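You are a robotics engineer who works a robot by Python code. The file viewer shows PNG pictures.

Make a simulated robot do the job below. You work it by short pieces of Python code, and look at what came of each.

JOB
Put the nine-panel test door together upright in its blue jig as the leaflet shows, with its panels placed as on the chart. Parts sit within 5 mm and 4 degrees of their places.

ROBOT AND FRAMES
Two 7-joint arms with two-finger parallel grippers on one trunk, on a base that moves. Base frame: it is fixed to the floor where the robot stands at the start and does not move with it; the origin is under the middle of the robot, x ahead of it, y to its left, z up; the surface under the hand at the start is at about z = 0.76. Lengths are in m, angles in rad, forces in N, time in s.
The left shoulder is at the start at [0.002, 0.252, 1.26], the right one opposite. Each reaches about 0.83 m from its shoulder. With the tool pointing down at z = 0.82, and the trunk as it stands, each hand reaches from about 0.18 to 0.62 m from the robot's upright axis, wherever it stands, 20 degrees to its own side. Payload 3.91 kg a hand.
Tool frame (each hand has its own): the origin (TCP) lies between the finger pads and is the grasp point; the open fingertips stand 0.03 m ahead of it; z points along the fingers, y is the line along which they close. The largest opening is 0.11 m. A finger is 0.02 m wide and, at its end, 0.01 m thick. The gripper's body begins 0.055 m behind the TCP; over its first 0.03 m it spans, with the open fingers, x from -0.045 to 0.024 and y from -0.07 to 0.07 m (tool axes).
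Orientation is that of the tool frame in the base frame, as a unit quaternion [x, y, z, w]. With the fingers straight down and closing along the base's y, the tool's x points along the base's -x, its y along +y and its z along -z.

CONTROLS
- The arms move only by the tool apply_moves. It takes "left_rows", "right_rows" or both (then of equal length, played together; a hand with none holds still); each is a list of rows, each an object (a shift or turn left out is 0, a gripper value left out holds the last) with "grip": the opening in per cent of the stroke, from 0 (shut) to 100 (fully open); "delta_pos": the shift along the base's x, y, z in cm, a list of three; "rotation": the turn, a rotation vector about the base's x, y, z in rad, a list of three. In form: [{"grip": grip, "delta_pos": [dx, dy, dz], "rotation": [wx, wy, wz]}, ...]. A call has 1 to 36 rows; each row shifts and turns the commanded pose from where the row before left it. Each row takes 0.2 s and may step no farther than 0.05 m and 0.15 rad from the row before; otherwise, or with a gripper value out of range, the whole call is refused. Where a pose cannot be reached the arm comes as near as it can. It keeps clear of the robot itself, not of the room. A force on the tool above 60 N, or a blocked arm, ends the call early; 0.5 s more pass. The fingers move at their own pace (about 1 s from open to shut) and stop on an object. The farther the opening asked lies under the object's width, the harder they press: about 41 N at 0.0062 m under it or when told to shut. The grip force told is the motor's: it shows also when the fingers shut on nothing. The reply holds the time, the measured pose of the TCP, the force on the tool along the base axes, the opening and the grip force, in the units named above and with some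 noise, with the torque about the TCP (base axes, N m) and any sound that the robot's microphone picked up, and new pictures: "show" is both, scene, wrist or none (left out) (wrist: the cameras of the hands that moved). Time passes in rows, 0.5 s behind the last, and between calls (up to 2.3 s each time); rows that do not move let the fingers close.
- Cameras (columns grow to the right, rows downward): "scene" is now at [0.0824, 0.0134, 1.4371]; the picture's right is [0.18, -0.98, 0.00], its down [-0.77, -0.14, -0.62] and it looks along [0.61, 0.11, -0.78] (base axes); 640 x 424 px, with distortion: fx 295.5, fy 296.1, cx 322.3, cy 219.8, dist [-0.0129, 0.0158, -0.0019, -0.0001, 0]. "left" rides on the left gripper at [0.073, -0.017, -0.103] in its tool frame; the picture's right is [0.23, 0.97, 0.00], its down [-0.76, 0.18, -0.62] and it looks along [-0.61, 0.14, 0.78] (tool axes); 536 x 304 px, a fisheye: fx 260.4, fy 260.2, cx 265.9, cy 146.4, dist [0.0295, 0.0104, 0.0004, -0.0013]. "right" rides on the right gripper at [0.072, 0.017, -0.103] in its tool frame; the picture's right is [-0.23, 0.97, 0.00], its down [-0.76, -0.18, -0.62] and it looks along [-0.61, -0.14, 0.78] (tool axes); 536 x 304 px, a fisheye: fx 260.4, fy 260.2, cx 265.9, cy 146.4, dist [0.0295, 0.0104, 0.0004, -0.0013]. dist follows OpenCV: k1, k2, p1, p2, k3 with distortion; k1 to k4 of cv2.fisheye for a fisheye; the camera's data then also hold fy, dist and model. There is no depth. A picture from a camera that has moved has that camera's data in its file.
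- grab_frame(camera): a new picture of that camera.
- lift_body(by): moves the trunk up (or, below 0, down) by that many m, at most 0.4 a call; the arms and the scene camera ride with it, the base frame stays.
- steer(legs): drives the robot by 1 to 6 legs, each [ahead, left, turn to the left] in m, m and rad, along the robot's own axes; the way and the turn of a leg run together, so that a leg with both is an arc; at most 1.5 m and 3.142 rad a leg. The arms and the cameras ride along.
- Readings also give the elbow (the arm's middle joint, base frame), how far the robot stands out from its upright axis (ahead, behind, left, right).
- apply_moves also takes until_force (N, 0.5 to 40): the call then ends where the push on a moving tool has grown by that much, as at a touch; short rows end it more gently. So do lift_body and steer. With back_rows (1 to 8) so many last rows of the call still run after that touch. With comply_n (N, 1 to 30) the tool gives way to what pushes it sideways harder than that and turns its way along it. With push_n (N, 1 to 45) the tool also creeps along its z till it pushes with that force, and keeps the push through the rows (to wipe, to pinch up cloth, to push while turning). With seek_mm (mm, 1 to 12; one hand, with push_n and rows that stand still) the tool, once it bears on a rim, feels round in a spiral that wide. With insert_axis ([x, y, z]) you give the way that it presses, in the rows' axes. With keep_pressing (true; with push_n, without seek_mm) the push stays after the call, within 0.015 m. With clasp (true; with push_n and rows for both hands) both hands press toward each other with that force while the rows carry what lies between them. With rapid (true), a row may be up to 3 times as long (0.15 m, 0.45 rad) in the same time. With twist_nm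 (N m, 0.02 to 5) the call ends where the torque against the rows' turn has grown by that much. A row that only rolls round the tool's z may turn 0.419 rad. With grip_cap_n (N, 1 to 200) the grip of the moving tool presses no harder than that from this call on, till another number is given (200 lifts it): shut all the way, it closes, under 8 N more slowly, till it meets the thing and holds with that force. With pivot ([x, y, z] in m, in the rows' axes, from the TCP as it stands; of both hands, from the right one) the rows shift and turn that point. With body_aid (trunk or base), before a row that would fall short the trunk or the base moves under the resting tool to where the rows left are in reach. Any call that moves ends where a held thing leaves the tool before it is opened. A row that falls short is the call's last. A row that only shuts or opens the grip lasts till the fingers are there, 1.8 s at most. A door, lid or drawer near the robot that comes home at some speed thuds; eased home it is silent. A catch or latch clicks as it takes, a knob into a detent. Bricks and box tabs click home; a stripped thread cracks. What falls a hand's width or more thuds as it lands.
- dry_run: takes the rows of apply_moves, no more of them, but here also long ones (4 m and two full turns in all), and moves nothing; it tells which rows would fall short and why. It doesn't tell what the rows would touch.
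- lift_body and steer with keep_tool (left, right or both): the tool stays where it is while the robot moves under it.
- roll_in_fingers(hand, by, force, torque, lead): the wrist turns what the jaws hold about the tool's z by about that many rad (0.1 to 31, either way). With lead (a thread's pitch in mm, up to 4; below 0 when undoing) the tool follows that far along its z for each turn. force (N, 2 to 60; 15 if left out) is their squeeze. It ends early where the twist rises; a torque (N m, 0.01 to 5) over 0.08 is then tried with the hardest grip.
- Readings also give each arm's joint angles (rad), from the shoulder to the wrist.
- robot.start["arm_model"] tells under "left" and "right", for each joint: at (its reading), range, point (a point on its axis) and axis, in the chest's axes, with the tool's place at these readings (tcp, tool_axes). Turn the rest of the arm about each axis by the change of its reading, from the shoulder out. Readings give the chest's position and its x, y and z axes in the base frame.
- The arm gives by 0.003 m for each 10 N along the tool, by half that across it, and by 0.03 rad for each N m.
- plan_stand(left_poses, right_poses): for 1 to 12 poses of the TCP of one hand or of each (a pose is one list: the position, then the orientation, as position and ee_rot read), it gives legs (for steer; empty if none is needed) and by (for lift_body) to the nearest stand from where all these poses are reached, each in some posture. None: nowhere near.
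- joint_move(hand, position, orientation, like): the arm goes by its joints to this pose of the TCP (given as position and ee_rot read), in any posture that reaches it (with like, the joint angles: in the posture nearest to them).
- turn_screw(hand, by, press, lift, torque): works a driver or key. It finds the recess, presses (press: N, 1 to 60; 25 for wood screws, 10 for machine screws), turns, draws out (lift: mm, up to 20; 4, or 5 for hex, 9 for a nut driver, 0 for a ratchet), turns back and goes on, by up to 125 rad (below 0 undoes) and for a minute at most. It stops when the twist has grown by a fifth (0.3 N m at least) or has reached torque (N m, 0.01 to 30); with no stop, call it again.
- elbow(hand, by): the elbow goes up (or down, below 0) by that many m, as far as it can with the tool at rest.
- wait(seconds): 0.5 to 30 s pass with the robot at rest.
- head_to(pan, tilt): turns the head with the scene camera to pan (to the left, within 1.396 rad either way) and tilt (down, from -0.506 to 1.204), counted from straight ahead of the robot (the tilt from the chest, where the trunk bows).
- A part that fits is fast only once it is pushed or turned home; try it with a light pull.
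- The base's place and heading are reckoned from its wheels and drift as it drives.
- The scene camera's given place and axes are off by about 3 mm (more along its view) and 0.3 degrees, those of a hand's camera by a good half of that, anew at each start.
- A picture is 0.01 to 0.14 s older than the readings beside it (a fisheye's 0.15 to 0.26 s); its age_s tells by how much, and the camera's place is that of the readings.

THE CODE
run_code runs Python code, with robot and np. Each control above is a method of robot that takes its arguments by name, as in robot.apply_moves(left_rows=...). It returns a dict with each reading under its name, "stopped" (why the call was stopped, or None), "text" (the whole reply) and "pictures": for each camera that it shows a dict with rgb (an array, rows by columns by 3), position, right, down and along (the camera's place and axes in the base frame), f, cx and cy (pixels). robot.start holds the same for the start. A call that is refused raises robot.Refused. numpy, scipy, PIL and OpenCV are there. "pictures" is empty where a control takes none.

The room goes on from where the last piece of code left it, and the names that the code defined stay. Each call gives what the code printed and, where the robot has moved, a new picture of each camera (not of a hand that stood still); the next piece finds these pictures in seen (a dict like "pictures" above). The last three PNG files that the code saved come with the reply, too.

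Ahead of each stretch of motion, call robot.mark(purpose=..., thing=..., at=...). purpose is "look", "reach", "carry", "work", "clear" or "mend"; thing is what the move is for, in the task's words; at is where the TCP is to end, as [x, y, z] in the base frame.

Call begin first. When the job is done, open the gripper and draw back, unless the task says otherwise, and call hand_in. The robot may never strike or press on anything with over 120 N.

Request:
begin()

```text
The code runs in /workdir/runs/start0.
time_s: 0.0
left_position: [0.4832, 0.1689, 1.1054]
left_ee_rot: [0.0, 1.0, 0.0, 0.0]
left_wrist_force: [-0.5, -0.6, 0.2]
left_wrist_torque: [0.0, -0.01, -0.01]
left_gripper_width: 0.1103
left_grip_force: 0.0
left_joint angles: [1.756, 0.588, -1.559, 1.6, -1.515, 1.618, -2.128]
left_elbow: [0.2941, 0.4148, 1.2814]
right_position: [0.344, -0.1219, 1.0633]
right_ee_rot: [0.0, 1.0, 0.0, 0.0]
right_wrist_force: [-0.4, -0.5, -0.2]
right_wrist_torque: [0.01, -0.01, 0.02]
right_gripper_width: 0.11
right_grip_force: 0.1
right_joint angles: [2.524, 0.185, -2.56, 2.119, 2.22, -0.651, 1.162]
right_elbow: [0.2422, -0.2972, 1.4879]
trunk travel left (down, up): [-0.514, 0.0]
robot x, y, heading: [0.001, 0.002, -0.003]
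stands out: [0.534, 0.28, 0.479, 0.367]
chest position: [-0.0173, 0.001, 1.2618]
chest axes: [[0.9929, 0.0, -0.1193], [0.0, 1.0, 0.0], [0.1193, 0.0, 0.9929]]
head pan, tilt: [0.178, 0.901]
at 0 s; pictures: scene, right, left
```

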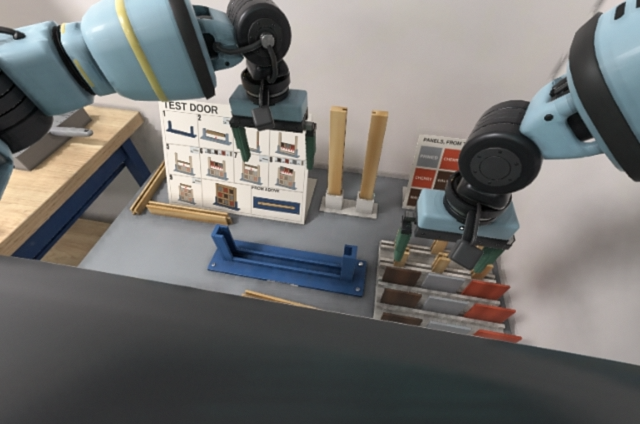

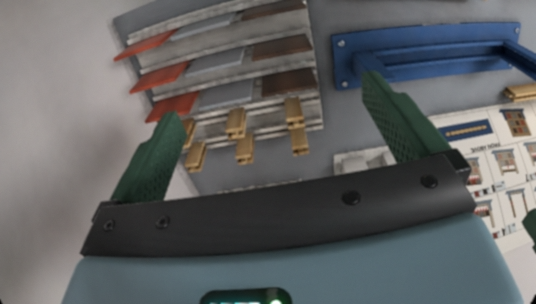

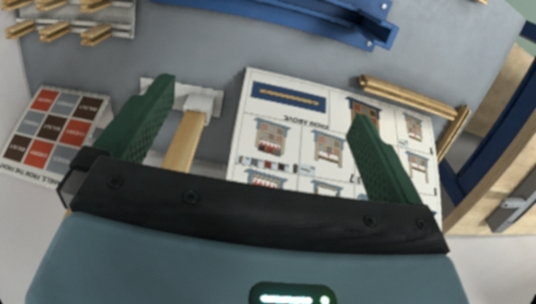

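```python
import cv2, json
from PIL import Image
print(robot.start.keys())
for k,v in robot.start['pictures'].items():
    print(k, {kk:(vv if kk!='rgb' else vv.shape) for kk,vv in v.items()})
print(robot.start['arm_model'])
def save(img,name,scale=1,box=None):
    im=Image.fromarray(img)
    if box: im=im.crop(box)
    im=im.resize((int(im.width*scale),int(im.height*scale)),Image.LANCZOS)
    im.save(name)
P=robot.start['pictures']
save(P['scene']['rgb'],'s0.png',4,(120,80,400,330))
save(P['left']['rgb'],'l0.png',2.5)
save(P['right']['rgb'],'r0.png',2.5)
```

```text
dict_keys(['stopped', 'text', 'time_s', 'left_position', 'left_ee_rot', 'left_wrist_force', 'left_wrist_torque', 'left_gripper_width', 'left_grip_force', 'left_joint angles', 'left_elbow', 'right_position', 'right_ee_rot', 'right_wrist_force', 'right_wrist_torque', 'right_gripper_width', 'right_grip_force', 'right_joint angles', 'right_elbow', 'trunk travel left (down, up)', 'robot x, y, heading', 'stands out', 'chest position', 'chest axes', 'head pan, tilt', 'pictures', 'arm_model'])
scene {'position': array([0.0824, 0.0134, 1.4371]), 'right': array([ 0.1769, -0.9842,  0.    ]), 'down': array([-0.7708, -0.1386, -0.6218]), 'along': array([ 0.612 ,  0.11  , -0.7832]), 'f': 295.5, 'cx': 322.3, 'cy': 219.8, 'fy': 296.1, 'dist': array([-0.0129,  0.0158, -0.0019, -0.0001,  0.    ]), 'model': 'radial', 'age_s': 0.027, 'rgb': (424, 640, 3)}
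right {'position': array([ 0.2737, -0.1059,  1.1688]), 'right': array([ 2.277e-01,  9.737e-01, -8.000e-04]), 'down': array([ 0.7609, -0.1775,  0.6241]), 'along': array([ 0.6076, -0.1427, -0.7813]), 'f': 260.4, 'cx': 265.9, 'cy': 146.4, 'fy': 260.2, 'dist': array([ 0.0295,  0.0104,  0.0004, -0.0013]), 'model': 'fisheye', 'age_s': 0.249, 'rgb': (304, 536, 3)}
left {'position': array([0.4114, 0.1496, 1.2098]), 'right': array([-2.259e-01,  9.741e-01, -2.000e-04]), 'down': array([0.762 , 0.1769, 0.6229]), 'along': array([ 0.6068,  0.1405, -0.7824]), 'f': 260.4, 'cx': 265.9, 'cy': 146.4, 'fy': 260.2, 'dist': array([ 0.0295,  0.0104,  0.0004, -0.0013]), 'model': 'fisheye', 'age_s': 0.229, 'rgb': (304, 536, 3)}
{'left': {'at': [1.75615, 0.58905, -1.5591, 1.59977, -1.51477, 1.6174, -2.12773], 'range': [[-1.15192, 2.96706], [-0.40143, 2.56563], [-2.56563, 2.56563], [0.03491, 2.51327], [-2.86234, 2.86234], [-2.00713, 2.00713], [-3.00197, 3.00197]], 'point': [[0.02, 0.182, 0.0], [0.02, 0.252, 0.0], [0.1016, 0.3075, 0.0153], [0.3083, 0.4119, 0.0544], [0.3844, 0.3446, 0.0698], [0.493, 0.1676, 0.0927], [0.4996, 0.1676, 0.0381]], 'axis': [[0.0, -1.0, 0.0], [-0.1842, 0.0, 0.9829], [-0.8173, -0.5555, -0.1532], [0.1906, -0.0098, -0.9816], [-0.5199, 0.8472, -0.1094], [0.8421, 0.5298, 0.1012], [-0.1193, 0.0, 0.9929]], 'slides': [False, False, False, False, False, False, False], 'tcp': [0.5157, 0.1676, -0.0959], 'tool_axes': [[-0.9929, -0.0014, -0.1193], [-0.0014, 1.0, -0.0002], [0.1193, 0.0, -0.9929]]}, 'right': {'at': [2.52305, 0.18448, -2.56005, 2.11883, 2.21988, -0.65136, 1.16239], 'range': [[-1.15192, 2.96706], [-0.40143, 2.56563], [-2.56563, 2.56563], [0.03491, 2.51327], [-2.86234, 2.86234], [-2.00713, 2.00713], [-3.00197, 3.00197]], 'point': [[0.02, -0.182, 0.0], [0.02, -0.252, 0.0], [0.0769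, -0.2703, 0.08], [0.2319, -0.2969, 0.2545], [0.2909, -0.2384, 0.1939], [0.3606, -0.1222, 0.035], [0.3672, -0.1222, -0.0196]], 'axis': [[0.0, -1.0, 0.0], [0.8147, 0.0, -0.5799], [0.57, -0.1835, 0.8009], [-0.3586, 0.8214, 0.4434], [0.3339, 0.5565, -0.7608], [0.9112, -0.3972, 0.1094], [0.1193, 0.0, -0.9929]], 'slides': [False, False, False, False, False, False, False], 'tcp': [0.3833, -0.1221, -0.1537], 'tool_axes': [[-0.9929, 0.0001, -0.1193], [0.0001, 1.0, 0.0001], [0.1193, 0.0, -0.9929]]}}
at 0 s; pictures: s0.png, l0.png, r0.png
```

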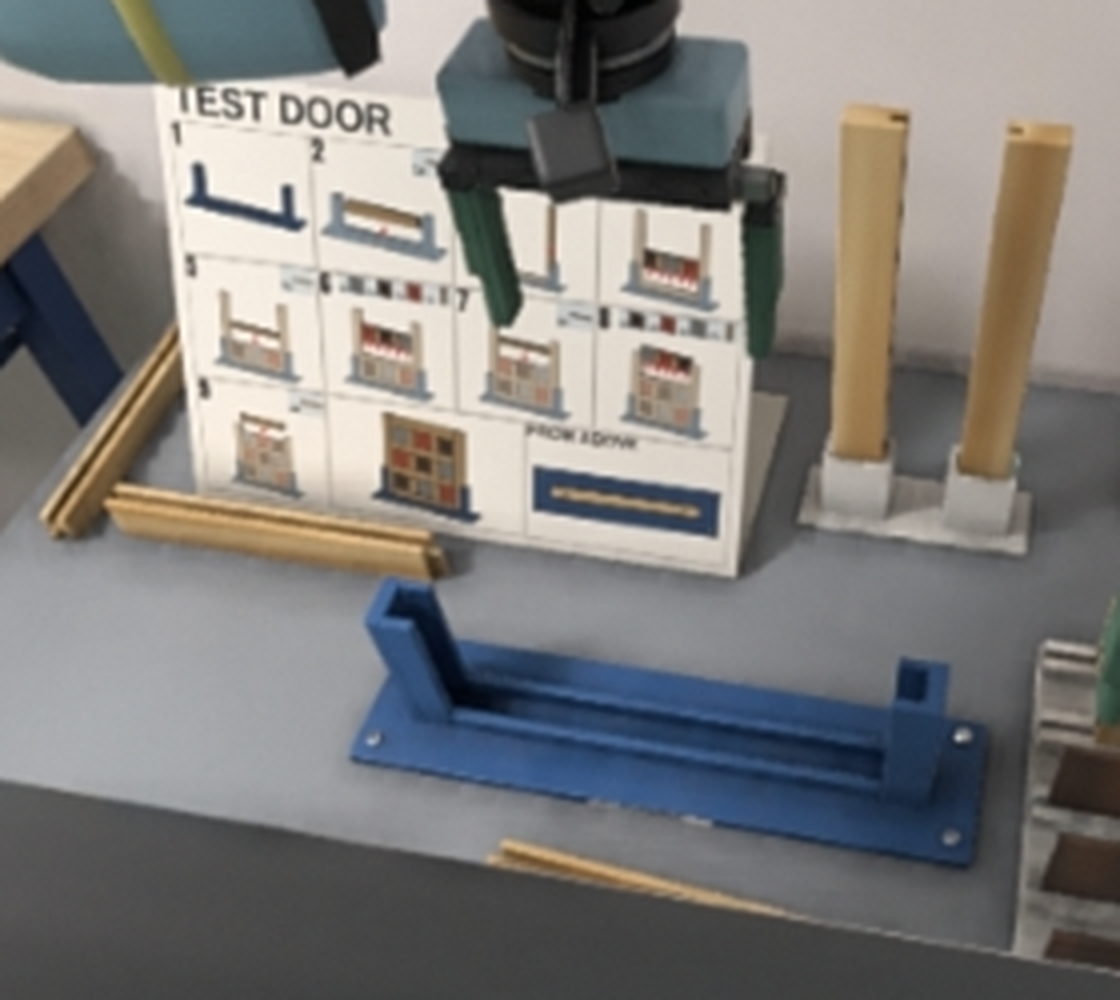

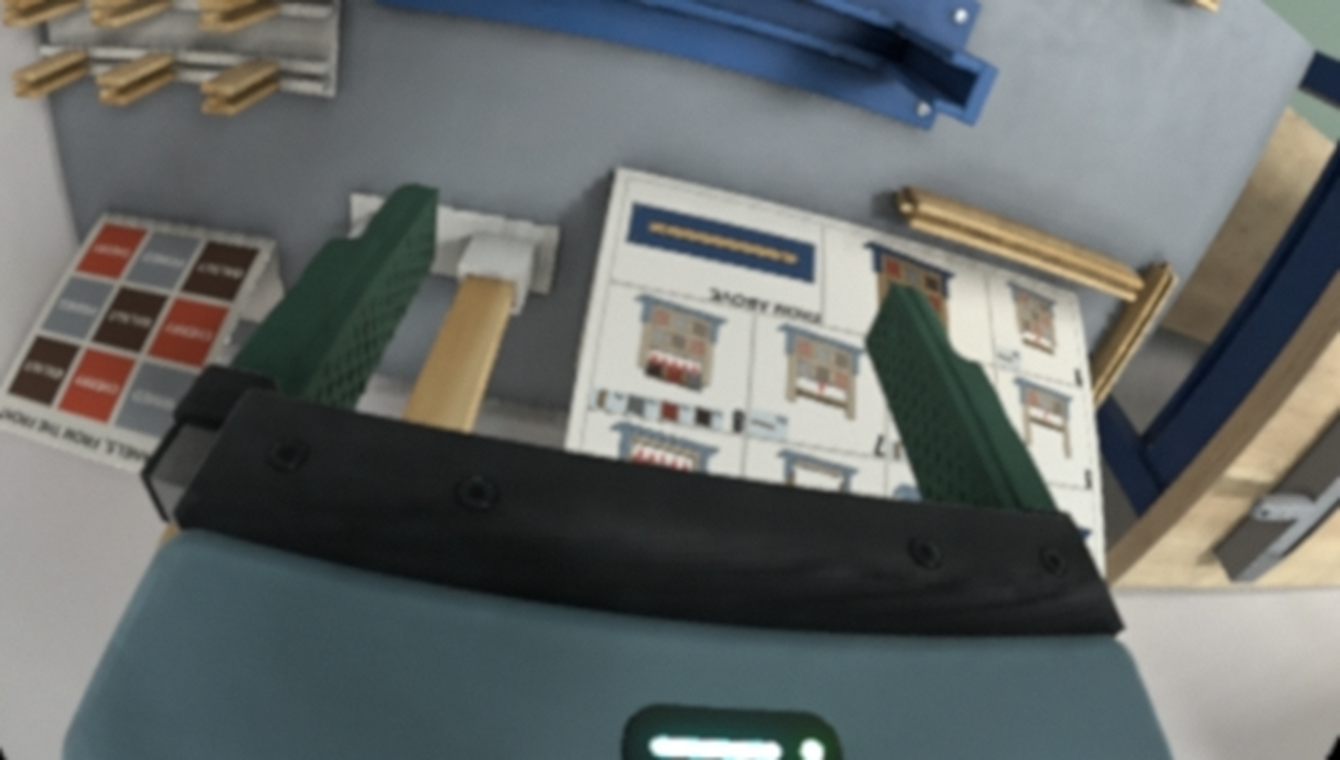

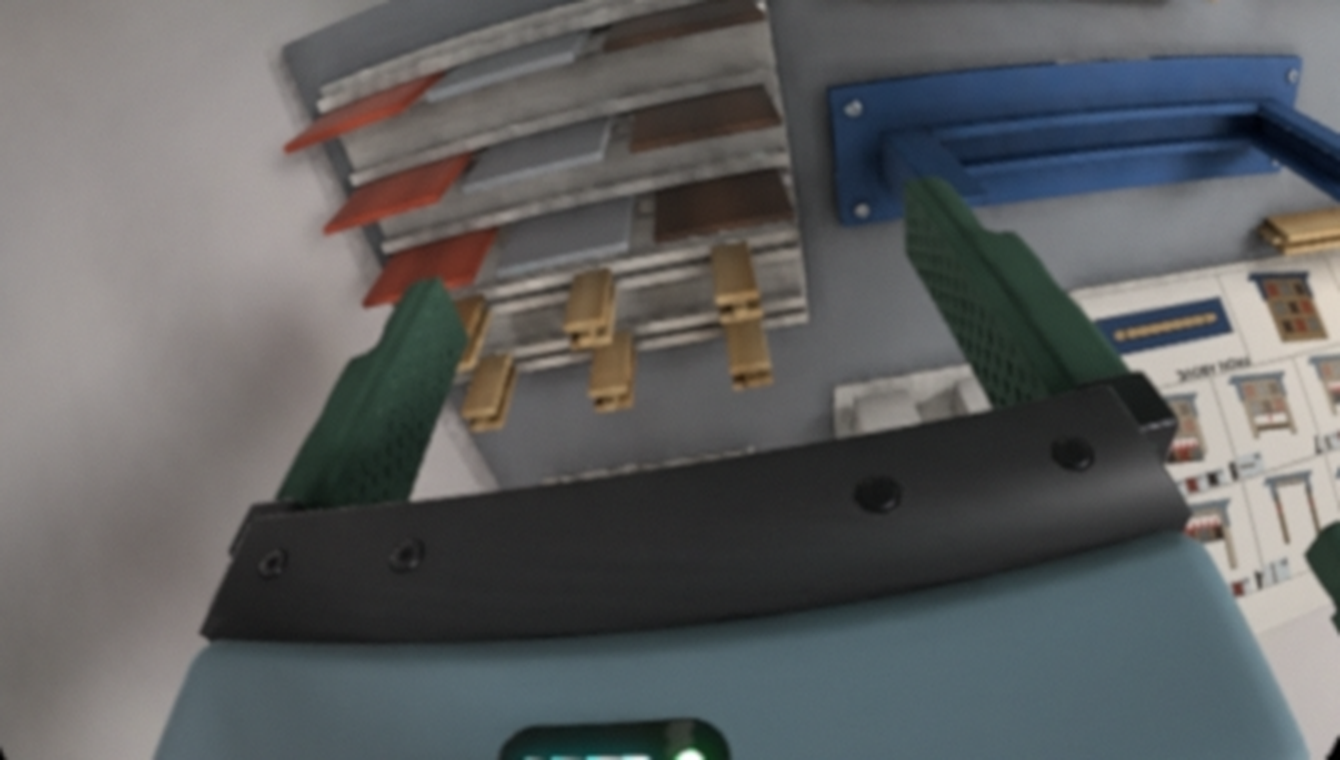

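```python
import time
def grab(cam,n=8):
    ims=[];last=None
    for i in range(n):
        r=robot.grab_frame(camera=cam)
        p=r['pictures'][cam]
        ims.append(p['rgb'].astype(np.float32)); last=p
    q=dict(last); q['rgb']=np.clip(np.mean(ims,0),0,255).astype(np.uint8); q['rgbf']=np.mean(ims,0)
    q['n_diff']=float(np.abs(ims[0]-ims[-1]).mean())
    return q
t=time.time()
S0=grab('scene',10); L0=grab('left',10); R0=grab('right',10)
print(time.time()-t, S0['n_diff'],L0['n_diff'])
r=robot.grab_frame(camera='scene'); print(r['text'])
def sharpen(img,s=1.2,a=1.5):
    f=img.astype(np.float32); b=cv2.GaussianBlur(f,(0,0),s)
    return np.clip(f+a*(f-b),0,255).astype(np.uint8)
save(sharpen(S0['rgb']),'s0.png',7,(155,90,325,235))
save(sharpen(S0['rgb']),'s1.png',5,(340,110,560,350))
save(sharpen(L0['rgb'])[::-1,::-1].copy(),'l0.png',5,(60,60,330,250))
```

```text
21.149338483810425 0.8273535966873169 4.732529640197754
taken
at 0 s; pictures: s0.png, s1.png, l0.png
```

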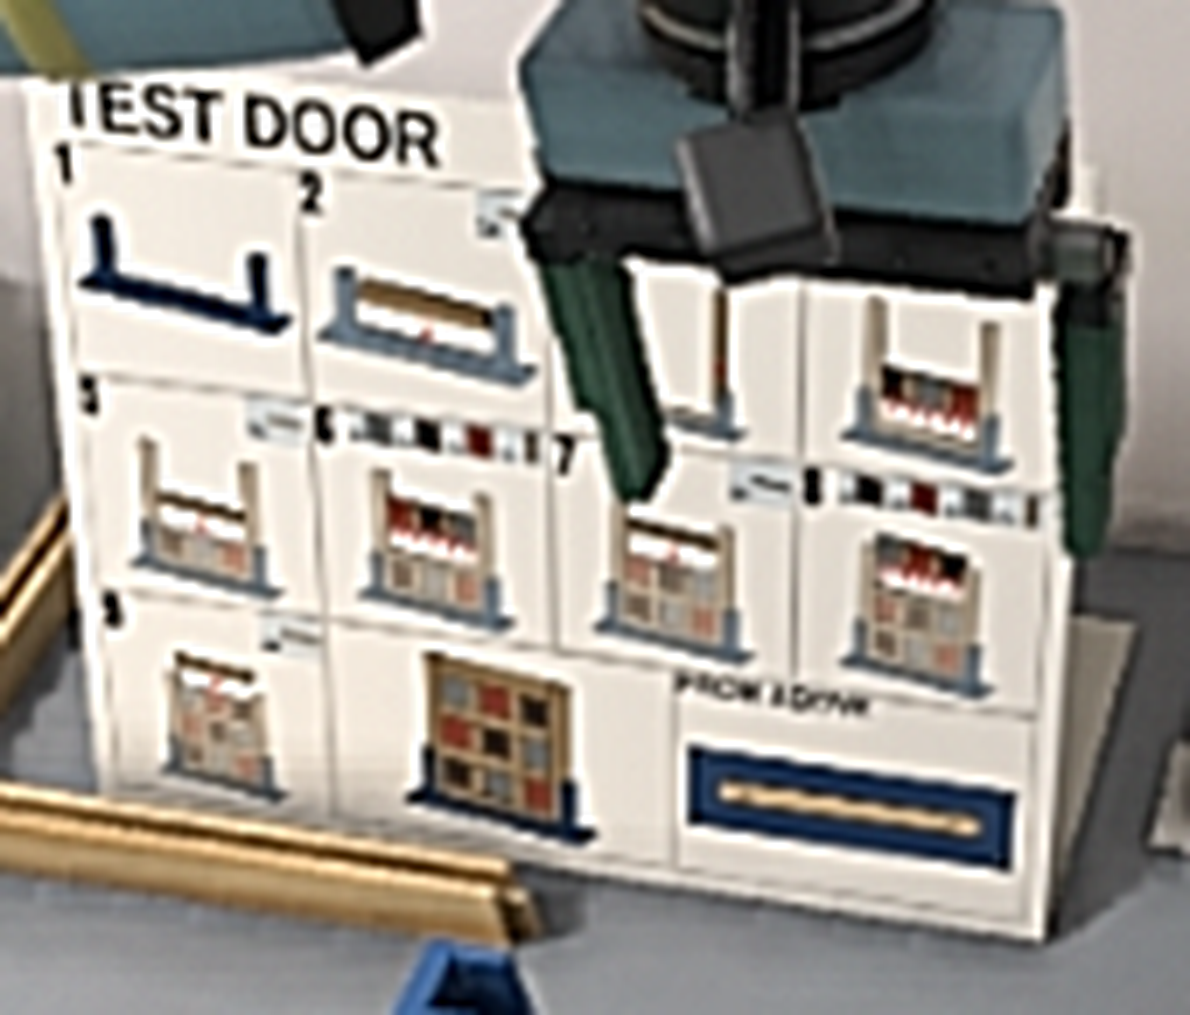

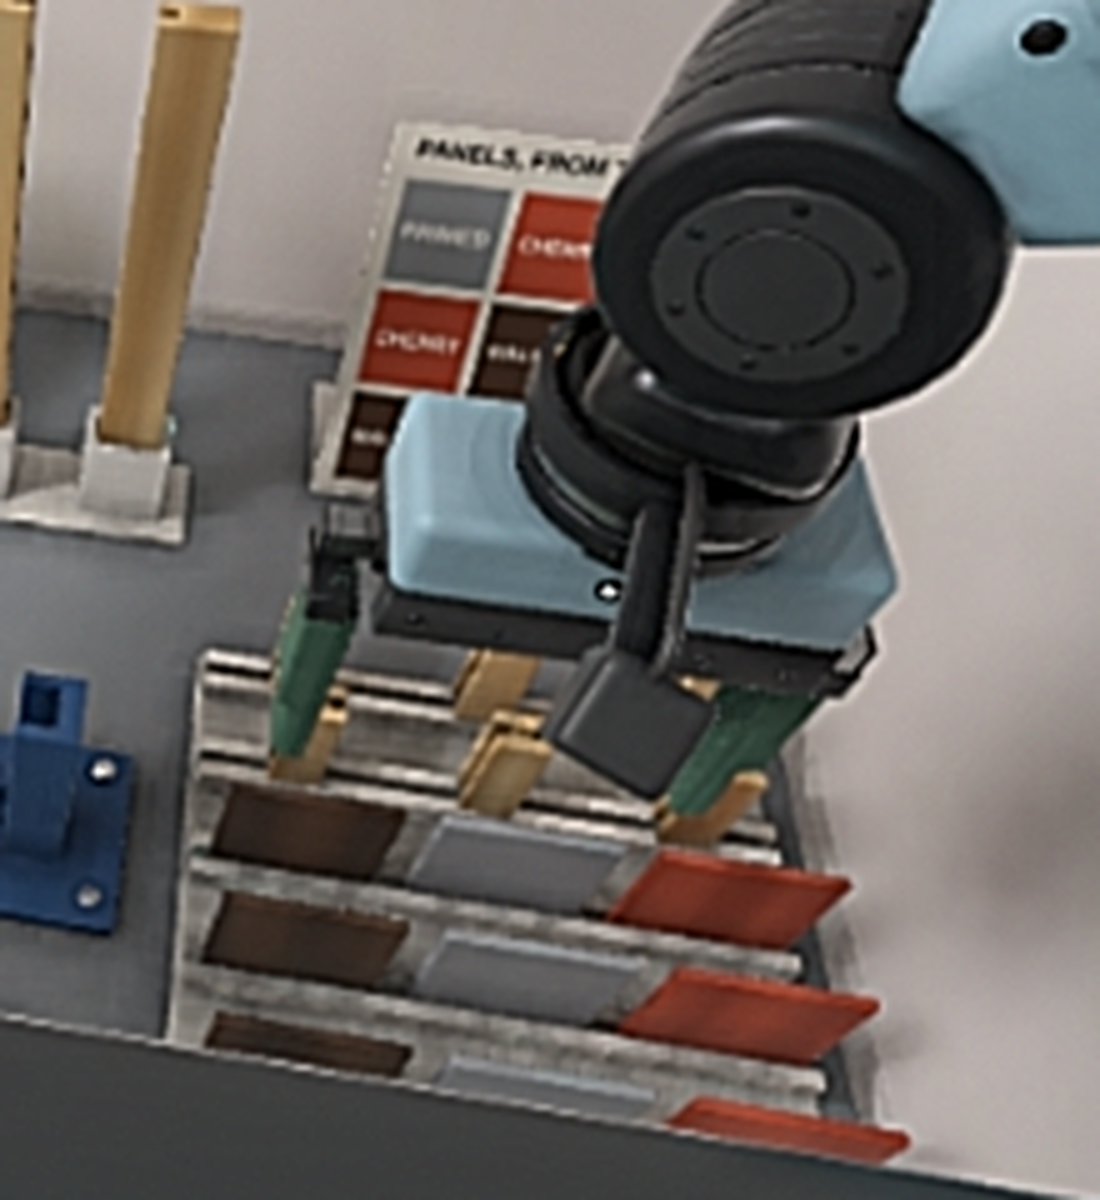

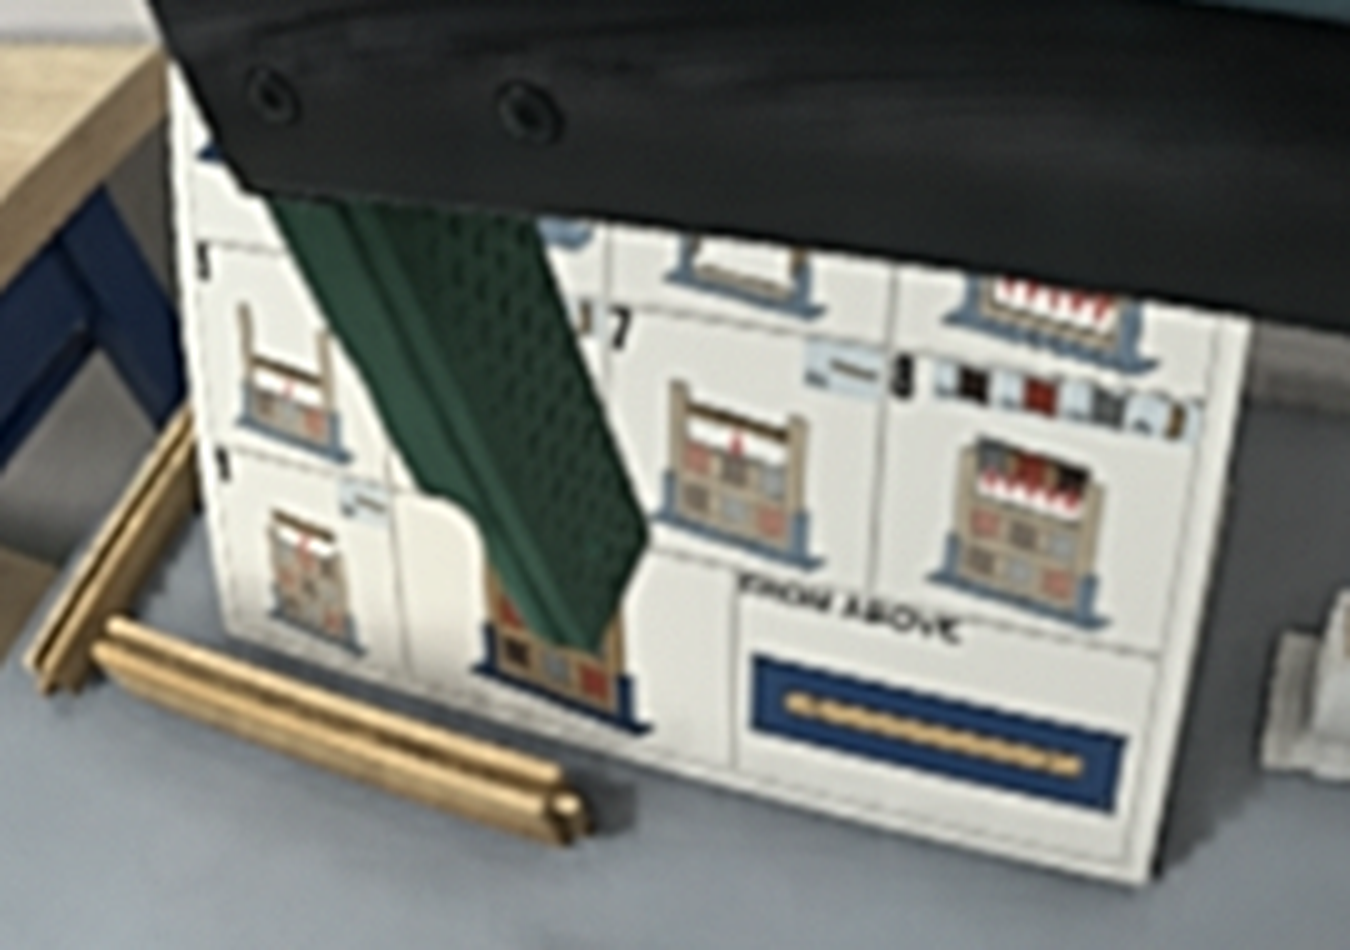

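```python
from scipy.spatial.transform import Rotation as Rot
from scipy.optimize import least_squares
def camR(c):
    M=np.array([c['right'],c['down'],c['along']],float)
    U,_,Vt=np.linalg.svd(M); return U@Vt
def proj(c,X):
    X=np.asarray(X,float); sh=X.shape[:-1]
    Y=(X.reshape(-1,3)-np.asarray(c['position']))@camR(c).T
    d=c['dist']
    if c['model']=='fisheye':
        r=np.hypot(Y[:,0],Y[:,1])+1e-12; th=np.arctan2(r,Y[:,2])
        td=th*(1+d[0]*th**2+d[1]*th**4+d[2]*th**6+d[3]*th**8)
        x=td*Y[:,0]/r; y=td*Y[:,1]/r
    else:
        a=Y[:,0]/Y[:,2]; b=Y[:,1]/Y[:,2]; r2=a*a+b*b
        k=1+d[0]*r2+d[1]*r2**2+d[4]*r2**3
        x=a*k+2*d[2]*a*b+d[3]*(r2+2*a*a); y=b*k+d[2]*(r2+2*b*b)+2*d[3]*a*b
    return np.stack([c['f']*x+c['cx'],c['fy']*y+c['cy']],-1).reshape(sh+(2,))
def ray(c,uv):
    uv=np.asarray(uv,float).reshape(-1,2); d=c['dist']
    x=(uv[:,0]-c['cx'])/c['f']; y=(uv[:,1]-c['cy'])/c['fy']
    if c['model']=='fisheye':
        td=np.hypot(x,y)+1e-12; th=td.copy()
        for i in range(20): th=td/(1+d[0]*th**2+d[1]*th**4+d[2]*th**6+d[3]*th**8)
        v=np.stack([np.sin(th)*x/td,np.sin(th)*y/td,np.cos(th)],-1)
    else:
        a=x.copy();b=y.copy()
        for i in range(20):
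            r2=a*a+b*b;k=1+d[0]*r2+d[1]*r2**2+d[4]*r2**3
            a,b=(x-2*d[2]*a*b-d[3]*(r2+2*a*a))/k,(y-d[2]*(r2+2*b*b)-2*d[3]*a*b)/k
        v=np.stack([a,b,np.ones_like(a)],-1); v/=np.linalg.norm(v,axis=1)[:,None]
    return v@camR(c)
def onz(c,uv,z):
    v=ray(c,uv); p=np.asarray(c['position']); return p+v*((z-p[2])/v[:,2])[:,None]
def tri(obs):
    A=np.zeros((3,3));b=np.zeros(3)
    for c,uv in obs:
        v=ray(c,uv)[0];M=np.eye(3)-np.outer(v,v);A+=M;b+=M@np.asarray(c['position'])
    X=np.linalg.solve(A,b)
    return X,[np.round(proj(c,X)-np.asarray(uv),1) for c,uv in obs]
def ortho(c,z,xr,yr,res=0.0005,grid=0.05,name=None,sh=False):
    xs=np.arange(xr[1],xr[0],-res); ys=np.arange(yr[1],yr[0],-res)
    X,Y=np.meshgrid(xs,ys,indexing='ij')
    uv=proj(c,np.stack([X,Y,np.full_like(X,z)],-1)).astype(np.float32)
    src=sharpen(c['rgb']) if sh else c['rgb']
    im=cv2.remap(src,uv[...,0],uv[...,1],cv2.INTER_CUBIC)
    if grid:
        o=im.copy()
        for x in np.arange(np.ceil(xr[0]/grid)*grid,xr[1],grid):
            i=int(round((xr[1]-x)/res)); cv2.line(o,(0,i),(im.shape[1],i),(0,255,0),1); cv2.putText(im,'%.3f'%x,(2,i-2),0,0.4,(255,255,0),1); cv2.putText(o,'%.3f'%x,(2,i-2),0,0.4,(255,255,0),1)
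        for y in np.arange(np.ceil(yr[0]/grid)*grid,yr[1],grid):
            j=int(round((yr[1]-y)/res)); cv2.line(o,(j,0),(j,im.shape[0]),(0,255,0),1); cv2.putText(im,'%.3f'%y,(j+2,12),0,0.4,(255,255,0),1); cv2.putText(o,'%.3f'%y,(j+2,12),0,0.4,(255,255,0),1)
        im=cv2.addWeighted(im,0.7,o,0.3,0)
    if name: Image.fromarray(im).save(name)
    return im
def zoom(c,box,scale,name=None,sh=True,pts=None,lines=None,tick=10,gain=1.0,gamma=1.0):
    img=sharpen(c['rgb'],1.2,1.0) if sh else c['rgb']
    if gain!=1 or gamma!=1: img=np.clip(255*gain*(img/255.)**gamma,0,255).astype(np.uint8)
    x0,y0,x1,y1=box
    W=int((x1-x0)*scale);H=int((y1-y0)*scale)
    mx,my=np.meshgrid(x0+np.arange(W)/scale,y0+np.arange(H)/scale)
    im=cv2.remap(img,mx.astype(np.float32),my.astype(np.float32),cv2.INTER_CUBIC)
    f=lambda uv:(int(round((uv[0]-x0)*scale*16)),int(round((uv[1]-y0)*scale*16)))
    if tick:
        for u in range(int(np.ceil(x0/tick)*tick),int(x1),tick):
            j=int((u-x0)*scale); cv2.line(im,(j,0),(j,6),(255,255,0),1); cv2.putText(im,str(u),(j+1,16),0,0.35,(255,255,0),1)
        for v in range(int(np.ceil(y0/tick)*tick),int(y1),tick):
            i=int((v-y0)*scale); cv2.line(im,(0,i),(6,i),(255,255,0),1); cv2.putText(im,str(v),(8,i+4),0,0.35,(255,255,0),1)
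    if pts is not None:
        for X in pts: cv2.circle(im,f(proj(c,X)),40,(0,255,0),1,cv2.LINE_AA,4)
    if lines is not None:
        for L in lines:
            a,b=np.asarray(L[0]),np.asarray(L[1]); col=L[2] if len(L)>2 else (0,255,0)
            uv=proj(c,a+np.linspace(0,1,12)[:,None]*(b-a))
            if np.abs(uv).max()>3000: continue
            for k in range(11): cv2.line(im,f(uv[k]),f(uv[k+1]),col,1,cv2.LINE_AA,4)
    if name: Image.fromarray(im).save(name)
    return im
ortho(S0,0.76,(0.2,0.8),(-0.45,0.55),0.0008,name='a.png')
ortho(R0,0.76,(0.2,0.8),(-0.45,0.55),0.0008,name='b.png')
ortho(L0,0.76,(0.2,0.8),(-0.45,0.55),0.0008,name='c.png')
```

```text
at 0 s; pictures: a.png, b.png, c.png
```

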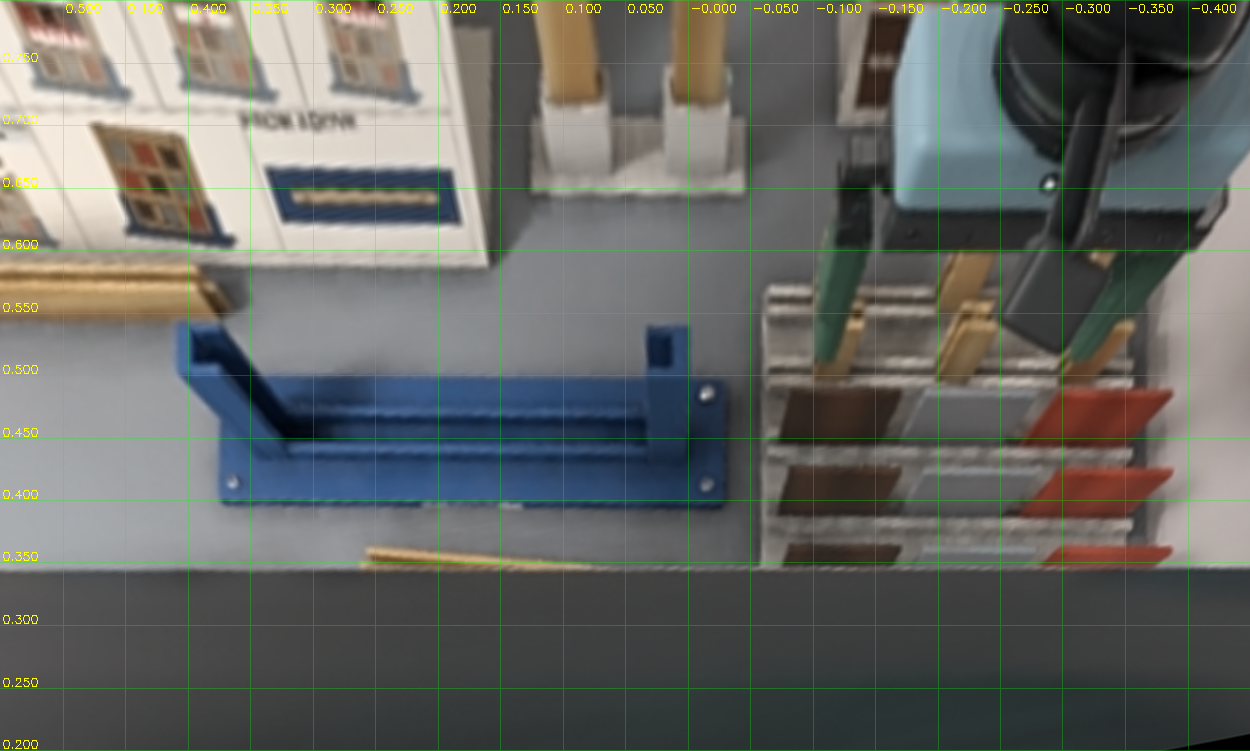

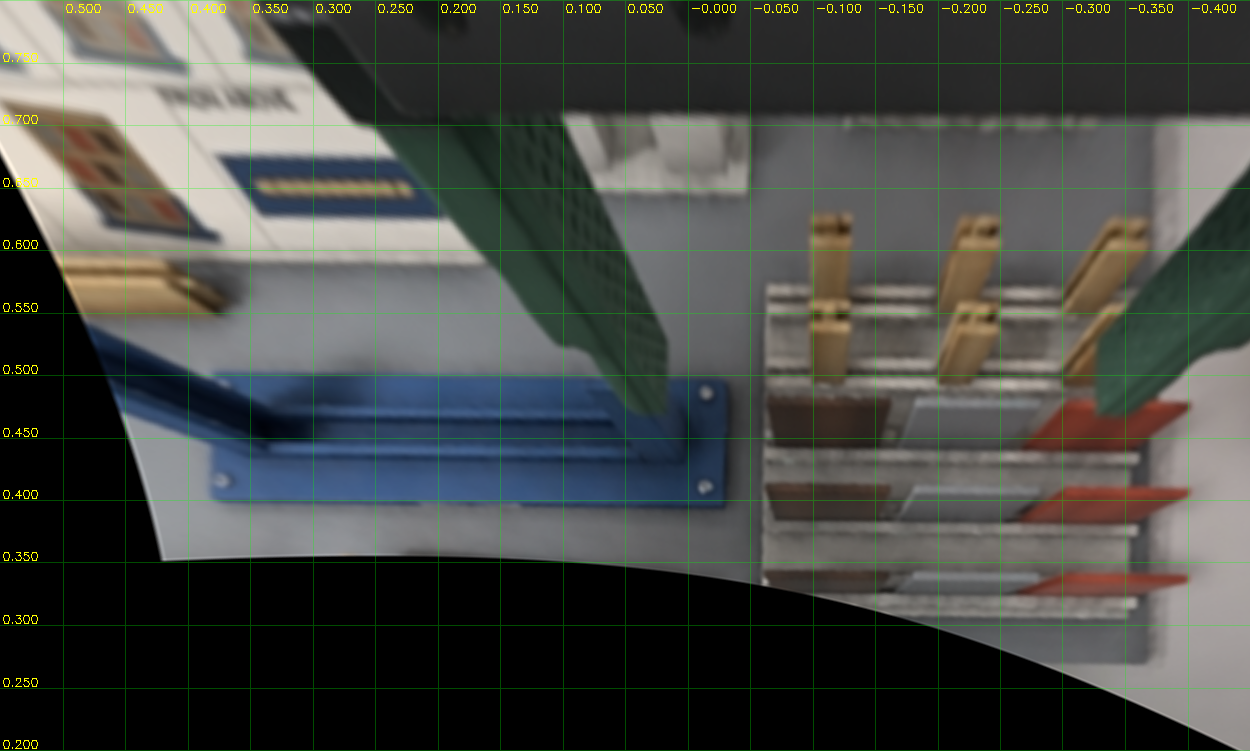

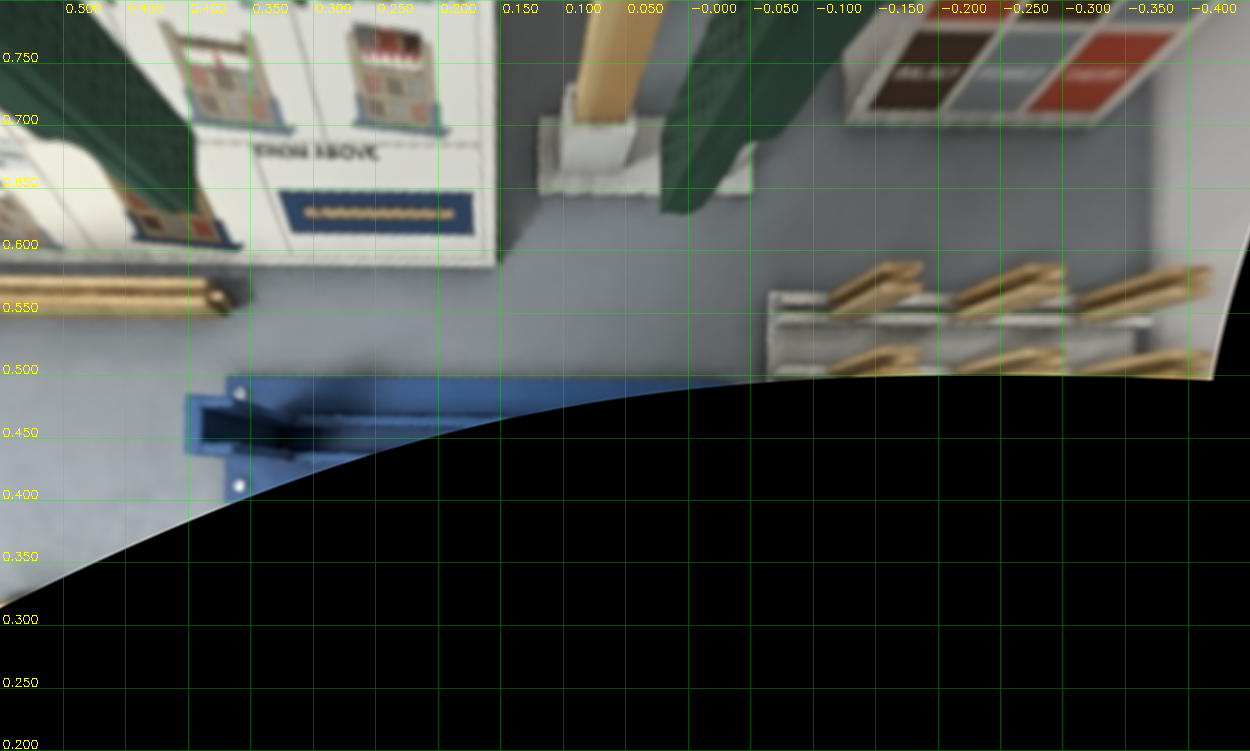

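```python
zoom(S0,(200,215,290,290),12,'a.png',gamma=0.7)
zoom(S0,(300,235,380,305),12,'b.png',gamma=0.7)
zoom(S0,(312,100,400,225),9,'c.png')
```

```text
at 0 s; pictures: a.png, b.png, c.png
```

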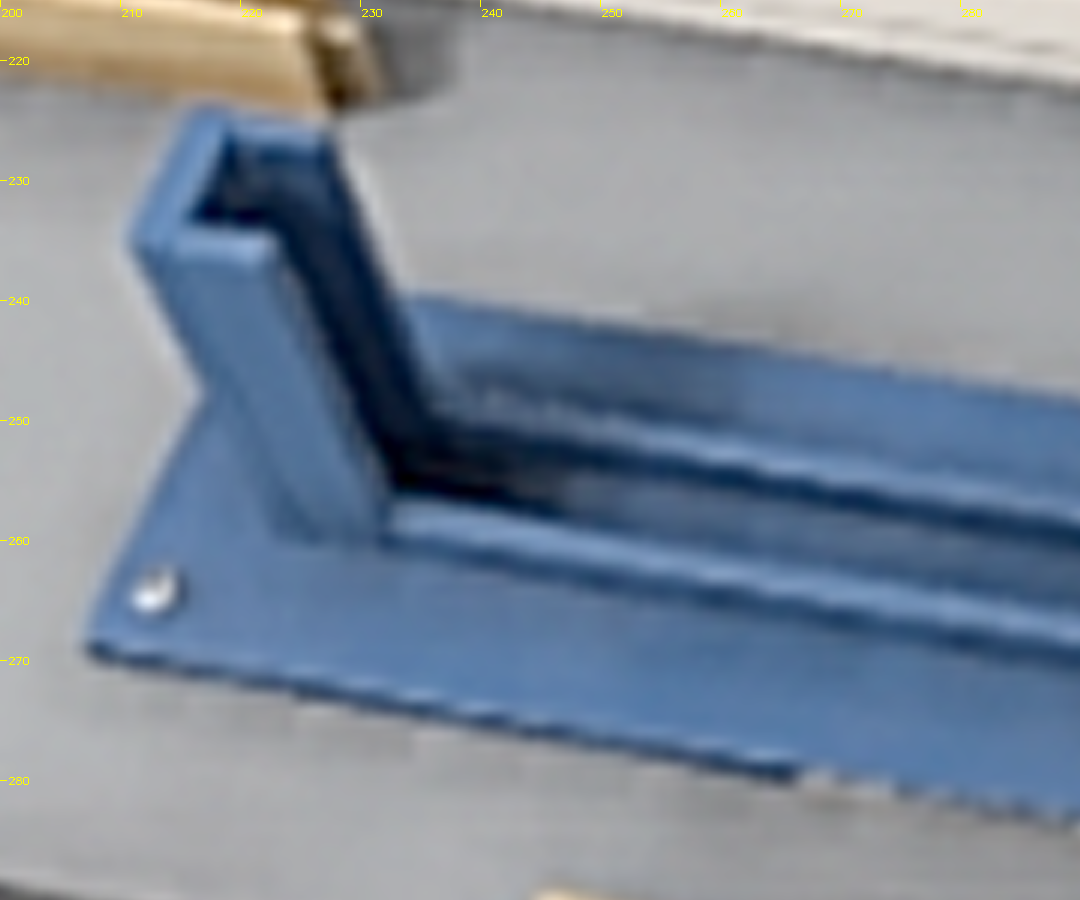

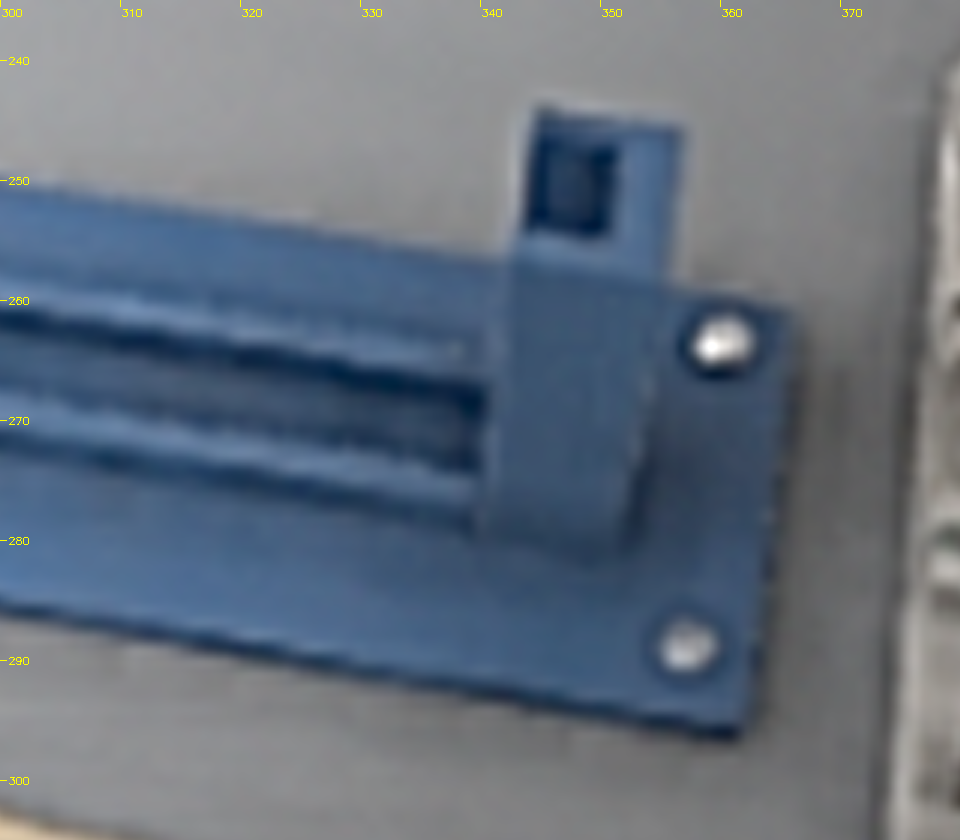

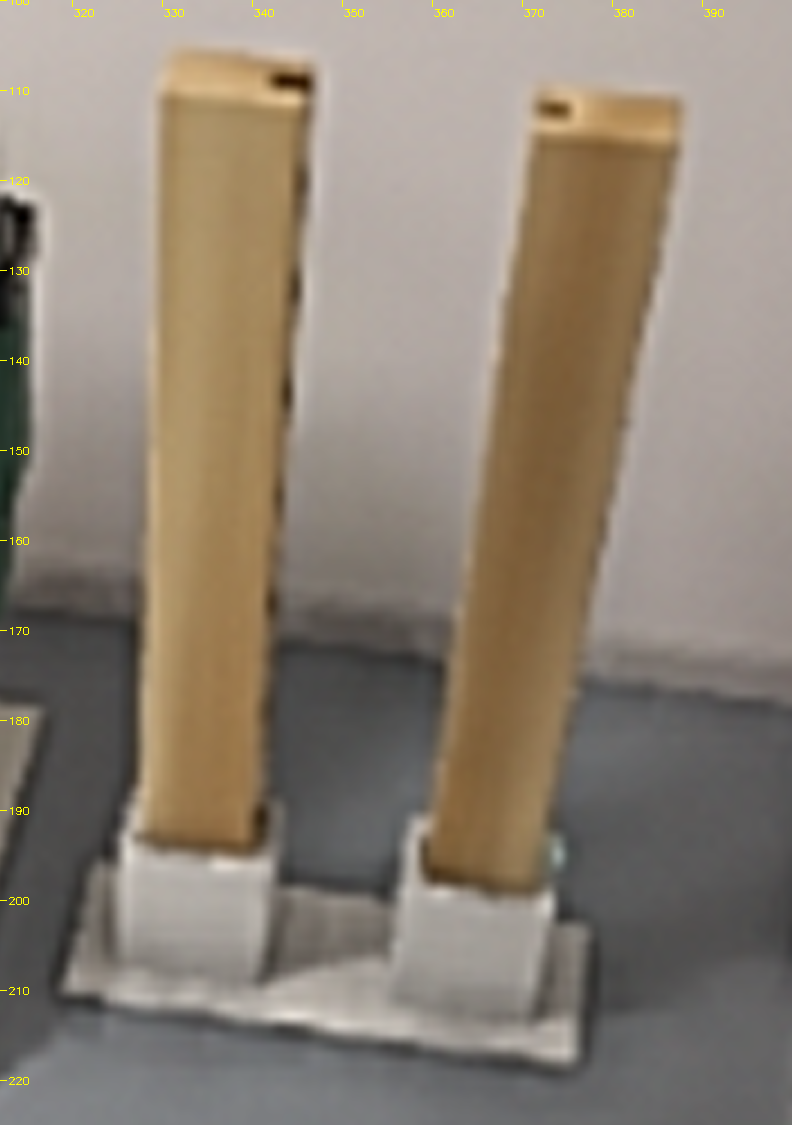

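```python
zoom(L0,(330,0,500,130),8,'a.png',gamma=0.7)
zoom(R0,(170,80,330,180),8,'b.png')
zoom(R0,(320,0,536,120),6,'c.png',gamma=0.7)
```

```text
at 0 s; pictures: a.png, b.png, c.png
```

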